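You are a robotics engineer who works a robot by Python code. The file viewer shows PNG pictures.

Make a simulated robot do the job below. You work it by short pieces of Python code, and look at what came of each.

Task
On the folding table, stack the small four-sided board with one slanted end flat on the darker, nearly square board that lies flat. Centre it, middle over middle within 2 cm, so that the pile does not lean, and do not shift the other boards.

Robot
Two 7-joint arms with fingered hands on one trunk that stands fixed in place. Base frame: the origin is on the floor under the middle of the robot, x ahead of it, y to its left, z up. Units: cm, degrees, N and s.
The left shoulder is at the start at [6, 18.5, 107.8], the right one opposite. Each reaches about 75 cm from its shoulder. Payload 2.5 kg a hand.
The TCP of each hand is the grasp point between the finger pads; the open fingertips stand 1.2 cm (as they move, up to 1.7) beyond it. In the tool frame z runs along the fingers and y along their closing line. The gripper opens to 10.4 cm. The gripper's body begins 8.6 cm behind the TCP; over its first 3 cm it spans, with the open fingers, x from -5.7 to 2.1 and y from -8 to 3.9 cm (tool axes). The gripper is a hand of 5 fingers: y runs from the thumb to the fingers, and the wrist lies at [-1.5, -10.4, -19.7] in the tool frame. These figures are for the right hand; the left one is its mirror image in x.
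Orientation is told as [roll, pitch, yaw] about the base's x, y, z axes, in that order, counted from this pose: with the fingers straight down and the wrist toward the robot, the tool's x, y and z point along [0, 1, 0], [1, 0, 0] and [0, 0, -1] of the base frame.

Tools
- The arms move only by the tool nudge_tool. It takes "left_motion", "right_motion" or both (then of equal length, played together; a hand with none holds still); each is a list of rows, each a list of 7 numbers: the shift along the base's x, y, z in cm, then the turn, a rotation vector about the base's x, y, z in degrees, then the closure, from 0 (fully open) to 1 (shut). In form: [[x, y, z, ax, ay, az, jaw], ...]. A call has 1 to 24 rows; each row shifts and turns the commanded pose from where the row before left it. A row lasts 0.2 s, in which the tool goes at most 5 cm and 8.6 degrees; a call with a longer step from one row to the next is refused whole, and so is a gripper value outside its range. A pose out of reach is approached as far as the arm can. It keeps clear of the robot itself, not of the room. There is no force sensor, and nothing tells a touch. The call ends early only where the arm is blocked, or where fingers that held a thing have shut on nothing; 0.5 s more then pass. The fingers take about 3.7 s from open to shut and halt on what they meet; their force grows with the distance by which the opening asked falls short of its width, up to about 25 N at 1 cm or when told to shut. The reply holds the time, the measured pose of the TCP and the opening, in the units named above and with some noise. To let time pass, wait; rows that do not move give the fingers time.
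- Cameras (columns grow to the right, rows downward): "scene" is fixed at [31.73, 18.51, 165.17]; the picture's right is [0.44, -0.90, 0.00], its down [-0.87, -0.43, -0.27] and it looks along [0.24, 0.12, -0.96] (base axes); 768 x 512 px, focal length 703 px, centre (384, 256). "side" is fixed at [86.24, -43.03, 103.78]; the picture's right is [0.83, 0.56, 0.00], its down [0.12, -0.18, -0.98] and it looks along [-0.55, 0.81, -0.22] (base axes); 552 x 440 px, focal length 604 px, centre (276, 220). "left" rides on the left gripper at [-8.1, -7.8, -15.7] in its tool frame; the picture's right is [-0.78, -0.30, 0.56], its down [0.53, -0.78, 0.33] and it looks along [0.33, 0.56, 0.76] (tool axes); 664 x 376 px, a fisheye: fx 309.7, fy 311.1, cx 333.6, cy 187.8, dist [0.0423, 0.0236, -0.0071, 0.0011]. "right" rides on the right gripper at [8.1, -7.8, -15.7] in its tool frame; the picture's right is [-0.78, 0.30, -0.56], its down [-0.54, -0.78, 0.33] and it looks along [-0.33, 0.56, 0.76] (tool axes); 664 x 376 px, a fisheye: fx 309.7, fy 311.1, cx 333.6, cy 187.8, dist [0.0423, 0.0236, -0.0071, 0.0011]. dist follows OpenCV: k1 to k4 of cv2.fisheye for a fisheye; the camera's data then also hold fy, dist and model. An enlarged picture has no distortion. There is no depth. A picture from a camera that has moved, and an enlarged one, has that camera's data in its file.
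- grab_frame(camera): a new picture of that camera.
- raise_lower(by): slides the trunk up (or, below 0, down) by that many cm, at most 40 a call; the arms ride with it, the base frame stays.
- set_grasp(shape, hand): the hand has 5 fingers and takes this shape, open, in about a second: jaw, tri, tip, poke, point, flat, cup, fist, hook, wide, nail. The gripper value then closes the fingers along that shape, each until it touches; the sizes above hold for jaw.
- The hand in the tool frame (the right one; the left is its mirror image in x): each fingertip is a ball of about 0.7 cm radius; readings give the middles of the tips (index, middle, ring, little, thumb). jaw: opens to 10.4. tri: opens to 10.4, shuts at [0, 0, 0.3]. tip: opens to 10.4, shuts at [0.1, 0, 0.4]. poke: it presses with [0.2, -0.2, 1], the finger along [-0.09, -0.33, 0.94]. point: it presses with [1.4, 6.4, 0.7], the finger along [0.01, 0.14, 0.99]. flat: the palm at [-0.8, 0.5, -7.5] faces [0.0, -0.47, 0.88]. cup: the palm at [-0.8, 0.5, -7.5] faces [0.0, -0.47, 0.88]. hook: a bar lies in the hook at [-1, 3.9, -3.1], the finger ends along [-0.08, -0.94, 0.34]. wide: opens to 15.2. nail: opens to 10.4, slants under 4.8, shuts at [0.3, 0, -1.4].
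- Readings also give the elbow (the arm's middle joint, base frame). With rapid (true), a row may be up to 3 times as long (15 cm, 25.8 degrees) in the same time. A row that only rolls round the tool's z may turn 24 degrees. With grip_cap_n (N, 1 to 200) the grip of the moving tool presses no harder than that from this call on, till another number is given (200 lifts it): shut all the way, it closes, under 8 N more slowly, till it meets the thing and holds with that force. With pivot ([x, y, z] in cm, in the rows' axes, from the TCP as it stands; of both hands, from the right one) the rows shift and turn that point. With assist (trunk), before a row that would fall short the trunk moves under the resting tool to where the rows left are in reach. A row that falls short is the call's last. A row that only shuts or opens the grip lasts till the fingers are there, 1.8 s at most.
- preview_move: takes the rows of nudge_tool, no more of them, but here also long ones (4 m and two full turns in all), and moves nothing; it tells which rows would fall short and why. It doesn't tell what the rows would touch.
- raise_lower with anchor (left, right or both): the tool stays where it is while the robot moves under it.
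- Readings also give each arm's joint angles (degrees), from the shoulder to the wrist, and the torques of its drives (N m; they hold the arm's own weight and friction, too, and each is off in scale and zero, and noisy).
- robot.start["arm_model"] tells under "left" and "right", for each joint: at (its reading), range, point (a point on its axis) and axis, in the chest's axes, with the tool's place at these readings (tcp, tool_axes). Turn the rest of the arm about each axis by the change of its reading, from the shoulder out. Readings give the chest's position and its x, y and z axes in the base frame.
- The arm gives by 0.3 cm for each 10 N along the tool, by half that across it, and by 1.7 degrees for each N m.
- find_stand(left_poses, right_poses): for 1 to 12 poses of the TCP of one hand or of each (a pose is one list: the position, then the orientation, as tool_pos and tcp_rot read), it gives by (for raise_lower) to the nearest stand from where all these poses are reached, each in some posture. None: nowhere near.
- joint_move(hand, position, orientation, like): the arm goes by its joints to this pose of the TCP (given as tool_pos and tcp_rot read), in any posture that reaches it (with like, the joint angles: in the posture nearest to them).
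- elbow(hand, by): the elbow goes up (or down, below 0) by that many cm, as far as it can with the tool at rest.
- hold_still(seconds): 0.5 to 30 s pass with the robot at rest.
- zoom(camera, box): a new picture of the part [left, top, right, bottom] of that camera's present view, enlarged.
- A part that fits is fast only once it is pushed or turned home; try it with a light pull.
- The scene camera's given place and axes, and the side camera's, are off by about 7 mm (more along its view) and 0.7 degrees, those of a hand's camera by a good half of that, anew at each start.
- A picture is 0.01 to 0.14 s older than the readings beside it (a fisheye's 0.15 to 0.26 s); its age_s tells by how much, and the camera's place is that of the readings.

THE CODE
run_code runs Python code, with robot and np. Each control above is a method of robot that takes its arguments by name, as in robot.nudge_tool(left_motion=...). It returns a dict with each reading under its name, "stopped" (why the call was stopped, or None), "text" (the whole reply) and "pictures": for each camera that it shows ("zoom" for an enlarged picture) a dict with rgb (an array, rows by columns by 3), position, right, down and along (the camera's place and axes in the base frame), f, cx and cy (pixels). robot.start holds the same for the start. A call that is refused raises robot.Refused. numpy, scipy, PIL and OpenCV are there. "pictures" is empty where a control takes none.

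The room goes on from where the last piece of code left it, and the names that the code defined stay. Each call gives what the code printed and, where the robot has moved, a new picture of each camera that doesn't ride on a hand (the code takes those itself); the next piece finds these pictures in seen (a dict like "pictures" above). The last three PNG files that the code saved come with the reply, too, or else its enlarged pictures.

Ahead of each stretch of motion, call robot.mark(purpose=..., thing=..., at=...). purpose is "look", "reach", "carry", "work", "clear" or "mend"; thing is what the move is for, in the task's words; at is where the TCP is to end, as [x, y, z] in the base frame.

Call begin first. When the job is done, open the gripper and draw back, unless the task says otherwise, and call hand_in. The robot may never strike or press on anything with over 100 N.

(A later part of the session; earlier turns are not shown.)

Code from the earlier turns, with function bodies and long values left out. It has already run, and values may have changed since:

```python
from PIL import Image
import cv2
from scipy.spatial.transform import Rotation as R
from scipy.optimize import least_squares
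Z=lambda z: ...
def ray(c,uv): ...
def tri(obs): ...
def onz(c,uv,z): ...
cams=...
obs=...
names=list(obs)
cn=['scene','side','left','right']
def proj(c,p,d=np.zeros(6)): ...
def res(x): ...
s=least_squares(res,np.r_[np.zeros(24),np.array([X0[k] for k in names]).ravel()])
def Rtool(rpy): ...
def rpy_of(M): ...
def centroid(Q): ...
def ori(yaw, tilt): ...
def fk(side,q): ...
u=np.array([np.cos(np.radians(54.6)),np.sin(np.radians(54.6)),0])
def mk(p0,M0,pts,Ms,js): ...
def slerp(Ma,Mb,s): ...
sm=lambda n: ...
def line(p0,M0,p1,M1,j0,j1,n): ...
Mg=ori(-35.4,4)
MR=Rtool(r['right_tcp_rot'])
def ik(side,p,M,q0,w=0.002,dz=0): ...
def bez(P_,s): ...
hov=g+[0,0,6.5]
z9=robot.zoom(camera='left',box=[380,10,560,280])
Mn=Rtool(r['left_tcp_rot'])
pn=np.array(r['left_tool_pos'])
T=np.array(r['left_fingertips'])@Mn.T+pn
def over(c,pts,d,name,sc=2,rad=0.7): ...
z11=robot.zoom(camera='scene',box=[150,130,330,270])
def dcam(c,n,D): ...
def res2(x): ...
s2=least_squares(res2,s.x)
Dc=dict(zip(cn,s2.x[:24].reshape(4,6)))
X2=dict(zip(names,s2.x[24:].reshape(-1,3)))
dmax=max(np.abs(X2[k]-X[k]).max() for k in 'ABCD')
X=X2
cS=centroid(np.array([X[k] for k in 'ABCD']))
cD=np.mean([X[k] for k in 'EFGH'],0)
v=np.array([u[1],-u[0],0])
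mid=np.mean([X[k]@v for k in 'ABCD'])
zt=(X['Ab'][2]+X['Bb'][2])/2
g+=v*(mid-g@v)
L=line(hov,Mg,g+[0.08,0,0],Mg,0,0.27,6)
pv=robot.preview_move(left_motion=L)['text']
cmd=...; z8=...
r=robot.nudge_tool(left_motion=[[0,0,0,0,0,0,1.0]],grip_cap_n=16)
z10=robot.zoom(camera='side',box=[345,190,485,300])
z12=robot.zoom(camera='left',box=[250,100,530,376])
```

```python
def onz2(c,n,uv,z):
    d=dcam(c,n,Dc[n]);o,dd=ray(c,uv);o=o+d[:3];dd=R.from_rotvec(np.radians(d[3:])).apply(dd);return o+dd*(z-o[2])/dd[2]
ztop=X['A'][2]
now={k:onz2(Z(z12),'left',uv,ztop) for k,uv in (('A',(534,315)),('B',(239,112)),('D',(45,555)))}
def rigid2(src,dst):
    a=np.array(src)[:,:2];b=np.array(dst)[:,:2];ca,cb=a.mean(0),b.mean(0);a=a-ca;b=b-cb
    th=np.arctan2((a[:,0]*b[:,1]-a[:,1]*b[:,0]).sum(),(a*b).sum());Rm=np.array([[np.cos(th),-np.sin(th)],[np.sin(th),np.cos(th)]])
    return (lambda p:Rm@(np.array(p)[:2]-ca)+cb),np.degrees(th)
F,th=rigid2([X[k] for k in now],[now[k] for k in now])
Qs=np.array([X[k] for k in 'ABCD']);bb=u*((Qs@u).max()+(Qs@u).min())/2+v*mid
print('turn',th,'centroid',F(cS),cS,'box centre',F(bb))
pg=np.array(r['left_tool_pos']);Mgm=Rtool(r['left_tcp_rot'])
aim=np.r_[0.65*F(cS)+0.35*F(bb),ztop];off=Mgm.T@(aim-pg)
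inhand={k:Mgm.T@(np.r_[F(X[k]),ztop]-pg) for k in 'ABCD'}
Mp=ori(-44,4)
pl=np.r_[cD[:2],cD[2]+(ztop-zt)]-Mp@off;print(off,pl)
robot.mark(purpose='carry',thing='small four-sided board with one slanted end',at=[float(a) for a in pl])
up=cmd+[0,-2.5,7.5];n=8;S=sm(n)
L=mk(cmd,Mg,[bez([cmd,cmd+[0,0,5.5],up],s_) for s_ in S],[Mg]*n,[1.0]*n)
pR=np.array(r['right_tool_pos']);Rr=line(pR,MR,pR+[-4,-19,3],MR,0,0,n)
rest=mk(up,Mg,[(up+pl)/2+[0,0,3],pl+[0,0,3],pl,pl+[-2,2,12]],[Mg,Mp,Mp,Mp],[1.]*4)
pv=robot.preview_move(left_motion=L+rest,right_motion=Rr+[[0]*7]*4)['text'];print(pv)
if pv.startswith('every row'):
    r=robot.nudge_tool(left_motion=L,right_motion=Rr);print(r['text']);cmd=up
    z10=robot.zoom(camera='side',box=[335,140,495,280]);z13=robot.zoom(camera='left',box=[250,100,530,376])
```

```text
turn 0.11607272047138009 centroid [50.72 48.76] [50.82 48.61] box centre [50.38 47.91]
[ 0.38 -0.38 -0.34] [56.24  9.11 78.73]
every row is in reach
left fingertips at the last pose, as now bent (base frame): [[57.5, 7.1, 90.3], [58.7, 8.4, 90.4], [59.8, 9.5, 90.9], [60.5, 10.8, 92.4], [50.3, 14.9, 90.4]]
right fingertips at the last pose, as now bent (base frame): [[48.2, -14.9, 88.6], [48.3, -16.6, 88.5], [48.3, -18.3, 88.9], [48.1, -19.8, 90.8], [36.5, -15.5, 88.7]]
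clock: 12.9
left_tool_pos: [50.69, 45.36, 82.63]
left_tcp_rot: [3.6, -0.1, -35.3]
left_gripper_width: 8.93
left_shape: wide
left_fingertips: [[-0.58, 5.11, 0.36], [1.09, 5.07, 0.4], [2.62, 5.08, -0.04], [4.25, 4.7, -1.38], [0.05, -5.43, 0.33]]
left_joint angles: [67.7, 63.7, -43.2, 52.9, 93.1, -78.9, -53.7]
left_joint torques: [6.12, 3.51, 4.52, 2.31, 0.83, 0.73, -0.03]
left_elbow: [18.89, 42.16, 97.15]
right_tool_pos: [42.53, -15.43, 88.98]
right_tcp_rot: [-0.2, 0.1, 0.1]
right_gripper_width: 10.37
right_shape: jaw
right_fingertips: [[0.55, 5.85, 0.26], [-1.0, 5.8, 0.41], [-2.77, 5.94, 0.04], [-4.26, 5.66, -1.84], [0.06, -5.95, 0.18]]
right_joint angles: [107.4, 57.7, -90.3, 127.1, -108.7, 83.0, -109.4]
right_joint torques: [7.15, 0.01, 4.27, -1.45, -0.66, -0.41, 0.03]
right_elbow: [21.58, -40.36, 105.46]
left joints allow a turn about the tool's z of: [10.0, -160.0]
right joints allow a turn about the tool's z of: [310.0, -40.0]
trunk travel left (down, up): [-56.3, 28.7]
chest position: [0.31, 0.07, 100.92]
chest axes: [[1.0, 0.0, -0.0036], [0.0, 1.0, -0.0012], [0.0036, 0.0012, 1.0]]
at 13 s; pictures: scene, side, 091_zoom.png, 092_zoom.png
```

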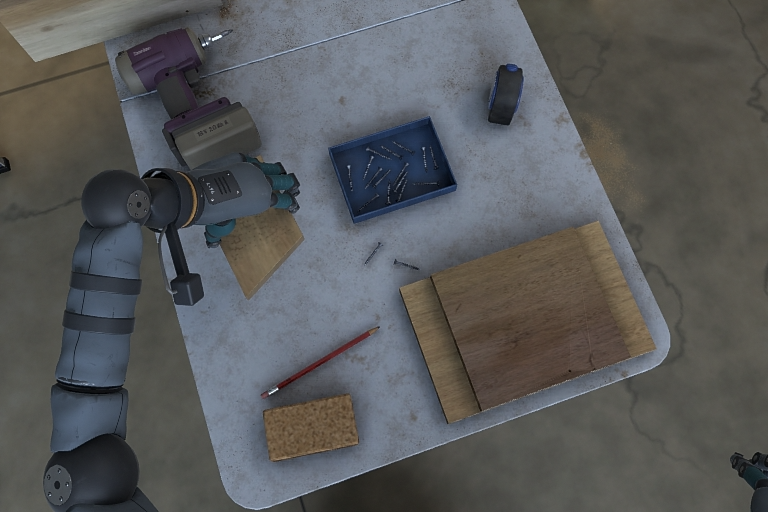

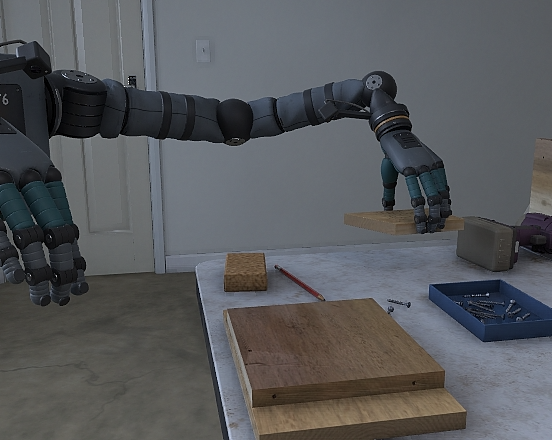

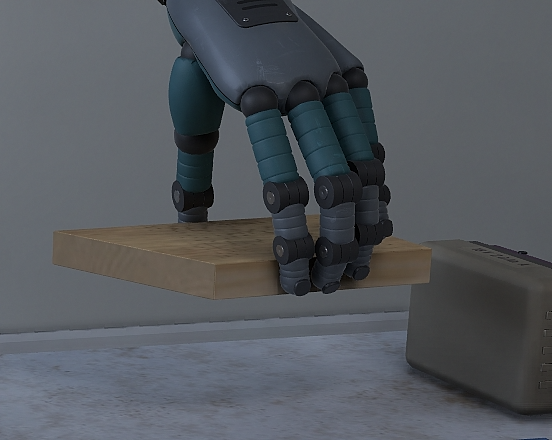

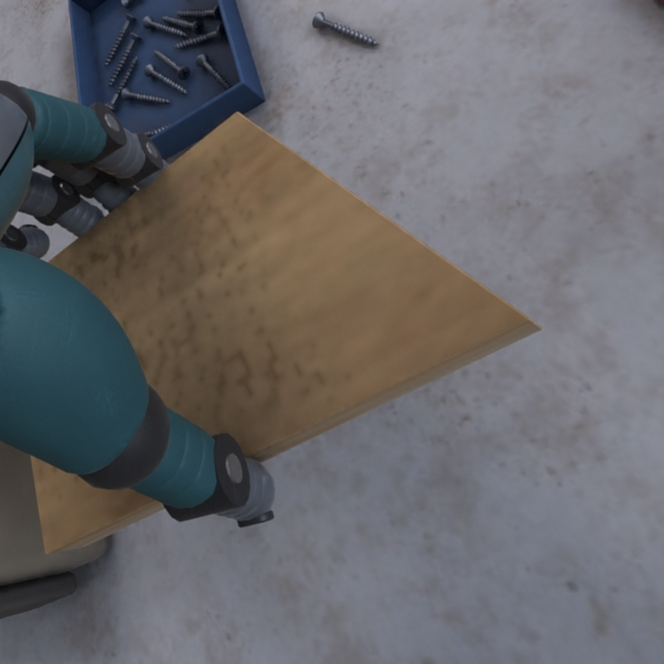

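```python
pre=pl+[0.05,0.05,1.5];n=20;S=sm(n)
L=mk(cmd,Mg,[bez([cmd,cmd+[1.5,-12,1.0],pre+[-0.5,3,4.5],pre],s_) for s_ in S],[slerp(Mg,Mp,s_) for s_ in S],[1.0]*n)
print(np.linalg.norm(np.array(L)[:,:3],axis=1))
pv=robot.preview_move(left_motion=L+[[0,0,-1.6,0,0,0,1.]])['text'];print(pv)
if pv.startswith('every row'):
    r=robot.nudge_tool(left_motion=L);print(r['text']);cmd=pre
    z14=robot.zoom(camera='side',box=[205,230,485,440]);z15=robot.zoom(camera='left',box=[230,40,600,376]);z16=robot.zoom(camera='scene',box=[385,205,675,435])
    Mn=Rtool(r['left_tcp_rot']);pn=np.array(r['left_tool_pos'])
    for z,n_ in ((z14,'side'),(z15,'left'),(z16,'scene')):
        c=Z(z);d=dcam(c,n_,Dc[n_]);print(n_,{k:proj(c,pn+Mn@inhand[k],d) for k in 'ABCD'},{k:proj(c,X[k],d) for k in 'EFGH'})
```

```text
[0.23 0.68 1.16 1.65 2.14 2.61 3.02 3.33 3.49 3.5  3.33 3.02 2.6  2.12
 1.63 1.2  0.83 0.54 0.31 0.1 ]
every row is in reach
left fingertips at the last pose, as now bent (base frame): [[59.6, 5.2, 78.2], [60.7, 6.4, 78.3], [61.8, 7.5, 78.8], [62.6, 8.9, 80.3], [52.4, 13.0, 78.3]]
clock: 17.7
left_tool_pos: [56.29, 9.19, 80.23]
left_tcp_rot: [3.9, 0.2, -44.1]
left_gripper_width: 8.98
left_shape: wide
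left_fingertips: [[-0.58, 5.11, 0.36], [1.09, 5.07, 0.4], [2.7, 5.2, -0.09], [4.25, 4.7, -1.38], [-0.03, -5.56, 0.24]]
left_joint angles: [69.3, 31.8, -57.6, 81.1, 67.1, -69.8, -4.4]
left_joint torques: [7.94, 0.58, 5.66, 2.18, 0.1, 1.2, -0.06]
left_elbow: [28.87, 31.51, 93.58]
right_tool_pos: [42.45, -15.56, 89.08]
right_tcp_rot: [-0.1, 0.1, 0.1]
right_gripper_width: 10.37
right_shape: jaw
right_fingertips: [[0.55, 5.85, 0.26], [-1.0, 5.8, 0.41], [-2.77, 5.94, 0.04], [-4.26, 5.66, -1.84], [0.06, -5.95, 0.18]]
right_joint angles: [107.4, 57.7, -90.3, 127.3, -108.7, 83.1, -109.2]
right_joint torques: [7.7, -0.57, 4.25, -1.51, -0.68, -0.34, 0.06]
right_elbow: [21.2, -40.18, 105.45]
left joints allow a turn about the tool's z of: [50.0, -130.0]
trunk travel left (down, up): [-56.3, 28.7]
chest position: [0.42, -0.05, 100.91]
chest axes: [[1.0, 0.0, -0.0042], [0.0, 1.0, 0.0003], [0.0042, -0.0003, 1.0]]
side {'A': array([ 62.87, 161.12]), 'B': array([166.96, 221.22]), 'C': array([400.87, 199.2 ]), 'D': array([335.1 , 138.96])} {'E': array([329.28, 160.03]), 'F': array([473.04, 303.05]), 'G': array([ 93.69, 341.14]), 'H': array([ 43.48, 180.96])}
left {'A': array([384.47, 368.95]), 'B': array([189.44, 230.6 ]), 'C': array([ 31.13, 354.77]), 'D': array([ 55.01, 532.14])} {'E': array([105.07, 658.74]), 'F': array([ 46.93, 309.5 ]), 'G': array([251.31, 142.12]), 'H': array([536.38, 546.81])}
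scene {'A': array([377.97, 408.88]), 'B': array([510.18, 283.73]), 'C': array([421.25,  83.62]), 'D': array([266.88, 137.15])} {'E': array([164.31, 155.09]), 'F': array([481.23,  48.74]), 'G': array([609.43, 338.03]), 'H': array([276.93, 457.22])}
at 18 s; pictures: scene, side, 096_zoom.png, 097_zoom.png, 098_zoom.png
```

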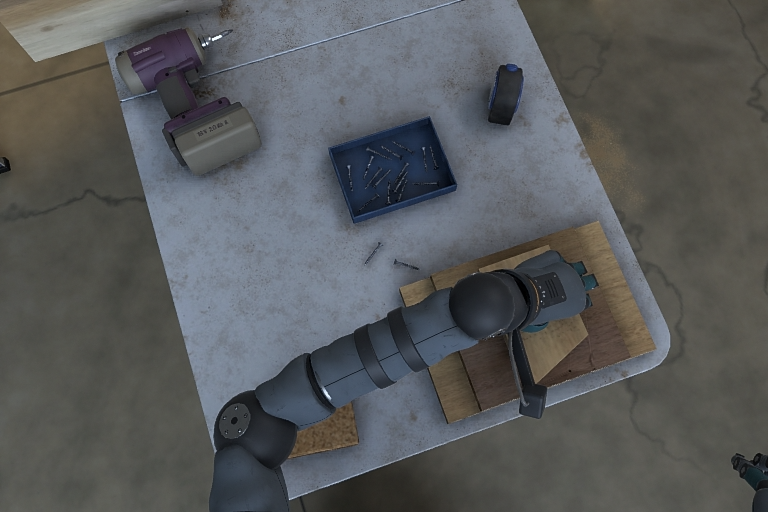

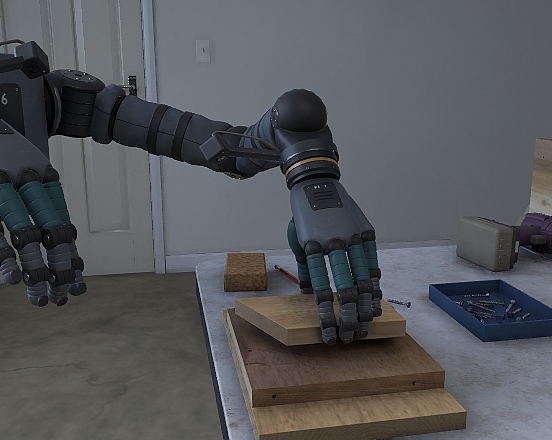

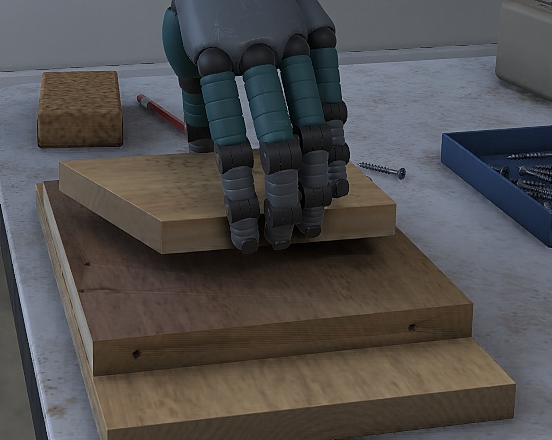

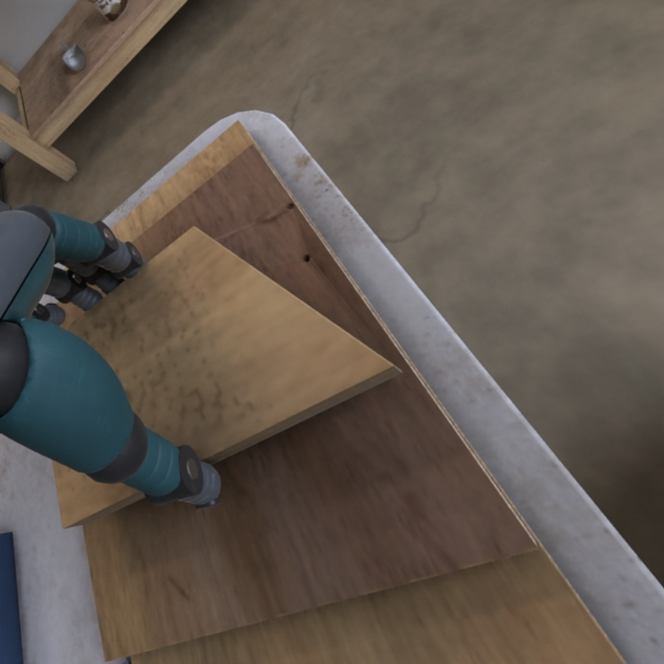

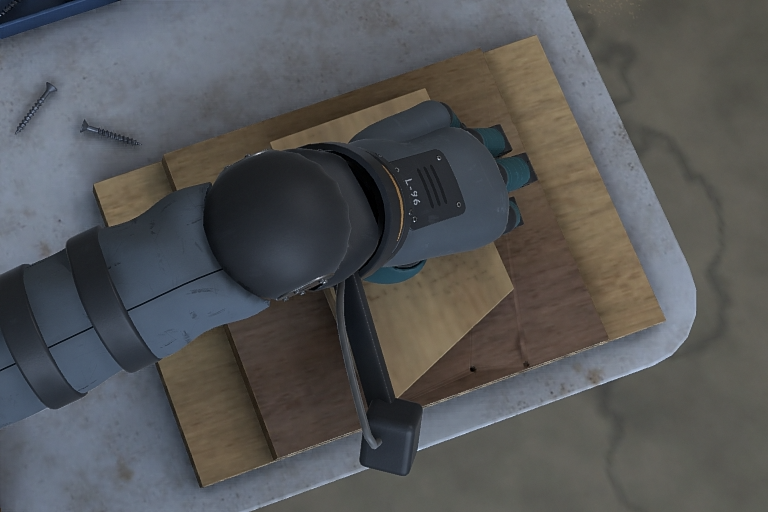

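```python
def tri2(ob):
    A=np.zeros((3,3));b=np.zeros(3);rs=[]
    for c,n_,uv in ob:
        d=dcam(c,n_,Dc[n_]);o,dd=ray(c,uv);o=o+d[:3];dd=R.from_rotvec(np.radians(d[3:])).apply(dd);M=np.eye(3)-np.outer(dd,dd);A+=M;b+=M@o;rs.append((o,dd))
    p=np.linalg.solve(A,b);return p,np.array([np.linalg.norm(np.cross(p-o,dd)) for o,dd in rs])
sd,lf,sc=Z(z14),Z(z15),Z(z16)
ob={'A':[(sd,'side',(59,161)),(lf,'left',(394,365))],'B':[(sd,'side',(161,221)),(lf,'left',(195,226)),(sc,'scene',(513,289))],'C':[(sd,'side',(396,203)),(sc,'scene',(425,88))],'D':[(lf,'left',(62,528)),(sc,'scene',(270,142))]}
H={}
for k in ob:
    H[k],e=tri2(ob[k]);print(k,H[k],e,pn+Mn@inhand[k])
F2,th=rigid2([X[k] for k in 'ABCD'],[H[k] for k in 'ABCD']);print(th,'centroid',F2(cS)-cD[:2],'box',F2(bb)-cD[:2],'gap',np.array([H[k][2] for k in 'ABCD'])-(ztop-zt)-cD[2])
```

```text
A [46.8   6.57 80.58] [0.04 0.04] [46.99  6.74 80.57]
B [56.22  2.63 80.58] [0.03 0.03 0.01] [56.44  2.87 80.56]
C [64.78 11.34 80.49] [0.01 0.01] [64.89 11.65 80.62]
D [58.   17.98 80.46] [0.02 0.02] [58.14 18.24 80.65]
-9.07876223198299 centroid [0.05 0.11] box [-0.42 -0.67] gap [1.48 1.48 1.39 1.36]
at 18 s; pictures: none, as the robot has not moved
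```

```python
dn=cmd+[0.1,0.15,-1.5]
robot.mark(purpose='carry',thing='small four-sided board with one slanted end',at=[float(a) for a in dn])
r=robot.nudge_tool(left_motion=line(cmd,Mp,dn,Mp,1.,1.,4));cmd=dn;print(r['text'][:520])
z14=robot.zoom(camera='side',box=[220,270,430,390]);z15=robot.zoom(camera='left',box=[230,40,600,376])
```

```text
clock: 18.8
left_tool_pos: [56.37, 9.31, 78.77]
left_tcp_rot: [3.9, 0.2, -44.1]
left_gripper_width: 8.98
left_shape: wide
left_fingertips: [[-0.58, 5.11, 0.36], [1.09, 5.07, 0.4], [2.68, 5.14, 0.02], [4.25, 4.7, -1.38], [-0.03, -5.56, 0.24]]
left_joint angles: [67.7, 31.8, -57.8, 80.3, 66.4, -68.1, -5.3]
left_joint torques: [7.86, 0.35, 5.09, 2.8, -0.02, 1.04, 0.02]
left_elbow: [28.53, 31.36, 92.55]
right_tool_pos: [42.45, -15.57, 89.08]
right_tcp_rot: [-0.1, 0.1, 0.1]
right_gripper_width: 10.37
right_shape: jaw
ri
at 19 s; pictures: scene, side, 101_zoom.png, 102_zoom.png
```

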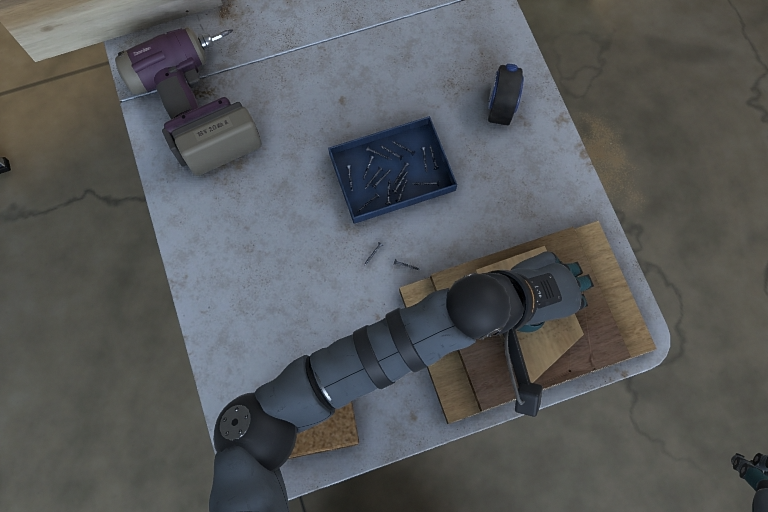

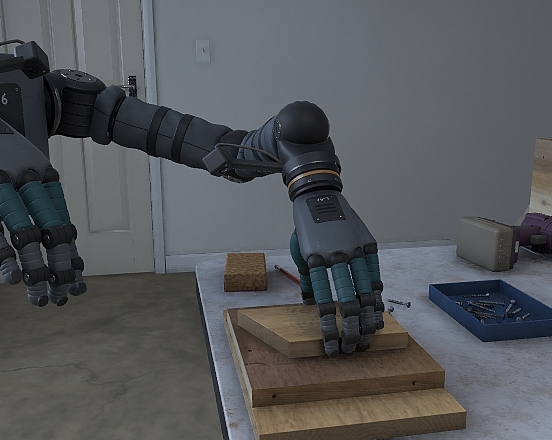

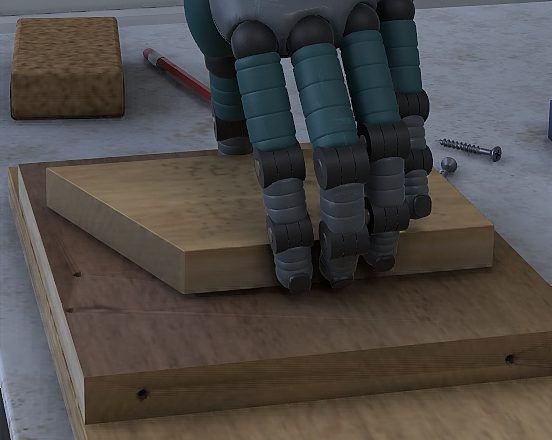

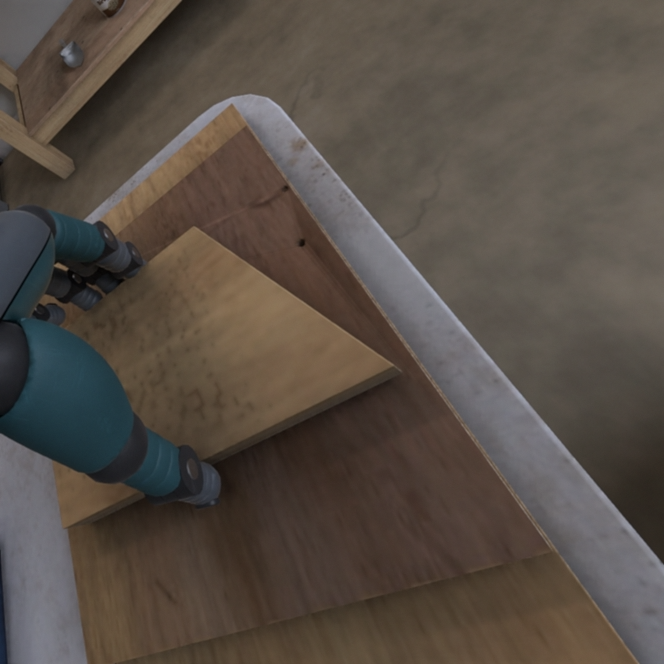

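```python
end=np.array([48,22,91.])
robot.mark(purpose='clear',thing='small four-sided board with one slanted end',at=[float(a) for a in end])
n=10;S=sm(n)
L=mk(cmd,Mp,[bez([cmd,cmd+[0,0,7],cmd+[0,0,11.5],end],s_) for s_ in S],[Mp]*n,list(np.linspace(0.18,0,n)))
pv=robot.preview_move(left_motion=L)['text'];print(pv,np.linalg.norm(np.array(L)[:,:3],axis=1))
if pv.startswith('every row'):
    r=robot.nudge_tool(left_motion=[[0,0,0,0,0,0,0.2]]);print(r['left_gripper_width'],r['left_fingertips'])
    if r['left_gripper_width']>11:
        r=robot.nudge_tool(left_motion=L);print(r['text'][:400],r['stopped'])
z17=robot.zoom(camera='side',box=[205,280,485,440]);z18=robot.zoom(camera='scene',box=[385,205,675,435])
```

```text
every row is in reach
left fingertips at the last pose, as now bent (base frame): [[51.3, 18.0, 90.6], [52.4, 19.2, 90.7], [53.5, 20.4, 91.2], [54.3, 21.7, 92.7], [44.0, 25.8, 90.7]] [0.51 1.43 2.07 2.36 2.51 2.92 3.54 3.7  2.88 1.09]
11.79 [[-0.66, 6.62, -0.04], [1.15, 6.81, -0.17], [2.67, 6.74, -0.59], [4.22, 6.46, -2.4], [-0.16, -6.85, -0.35]]
clock: 23.6
left_tool_pos: [47.98, 21.93, 91.23]
left_tcp_rot: [3.9, 0.2, -44.1]
left_gripper_width: 15.16
left_shape: wide
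left_fingertips: [[-0.65, 8.22, -1.39], [1.12, 8.32, -1.31], [2.74, 8.41, -1.66], [4.6, 7.69, -3.86], [-0.1, -8.21, -1.46]]
left_joint angles: [73.9, 57.2, -44.9, 98.1, 86.6, -85.0, -9.1]
left_joint torques: [6.4, 1.07, 4.89, 0.72, 0.03, 0.91, 0.02]
left_elbow: [21.63, 40.39, None
at 24 s; pictures: scene, side, 107_zoom.png, 108_zoom.png
```

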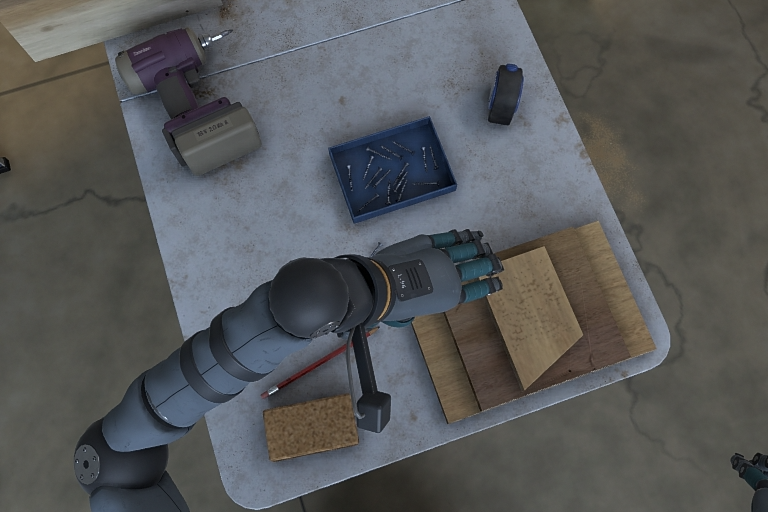

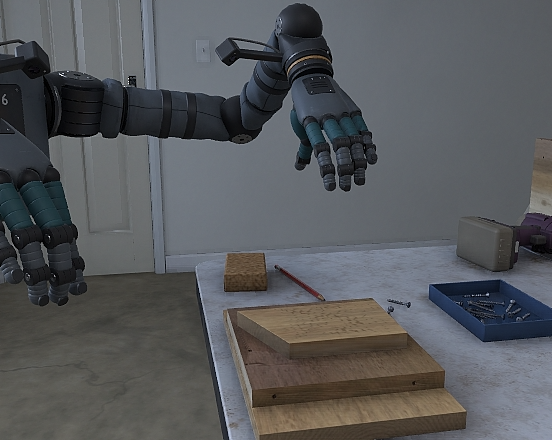

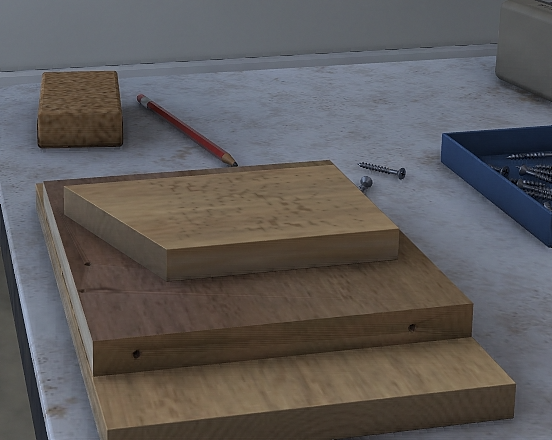

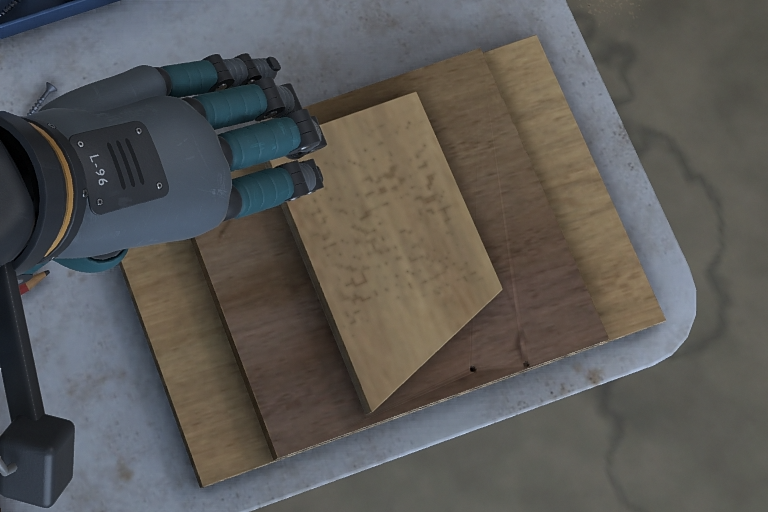

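```python
sd,sc=Z(z17),Z(z18)
ob={'A':[(sd,'side',(64,186)),(sc,'scene',(371,412))],'B':[(sd,'side',(166,249)),(sc,'scene',(502,289))],'C':[(sd,'side',(399,228)),(sc,'scene',(416,92))]}
H={k:tri2(o)[0] for k,o in ob.items()};print(H)
F2,th=rigid2([X[k] for k in H],[H[k] for k in H]);print('centroid',F2(cS)-cD[:2],'box',F2(bb)-cD[:2],'gap',np.array([H[k][2] for k in H])-(ztop-zt)-cD[2])
```

```text
{'A': array([46.94,  6.82, 79.06]), 'B': array([56.37,  2.89, 79.08]), 'C': array([64.88, 11.6 , 79.07])}
centroid [0.19 0.37] box [-0.28 -0.41] gap [-0.04 -0.02 -0.03]
at 24 s; pictures: none, as the robot has not moved
```

Request:
hand_in()

```text
Handed in.
```

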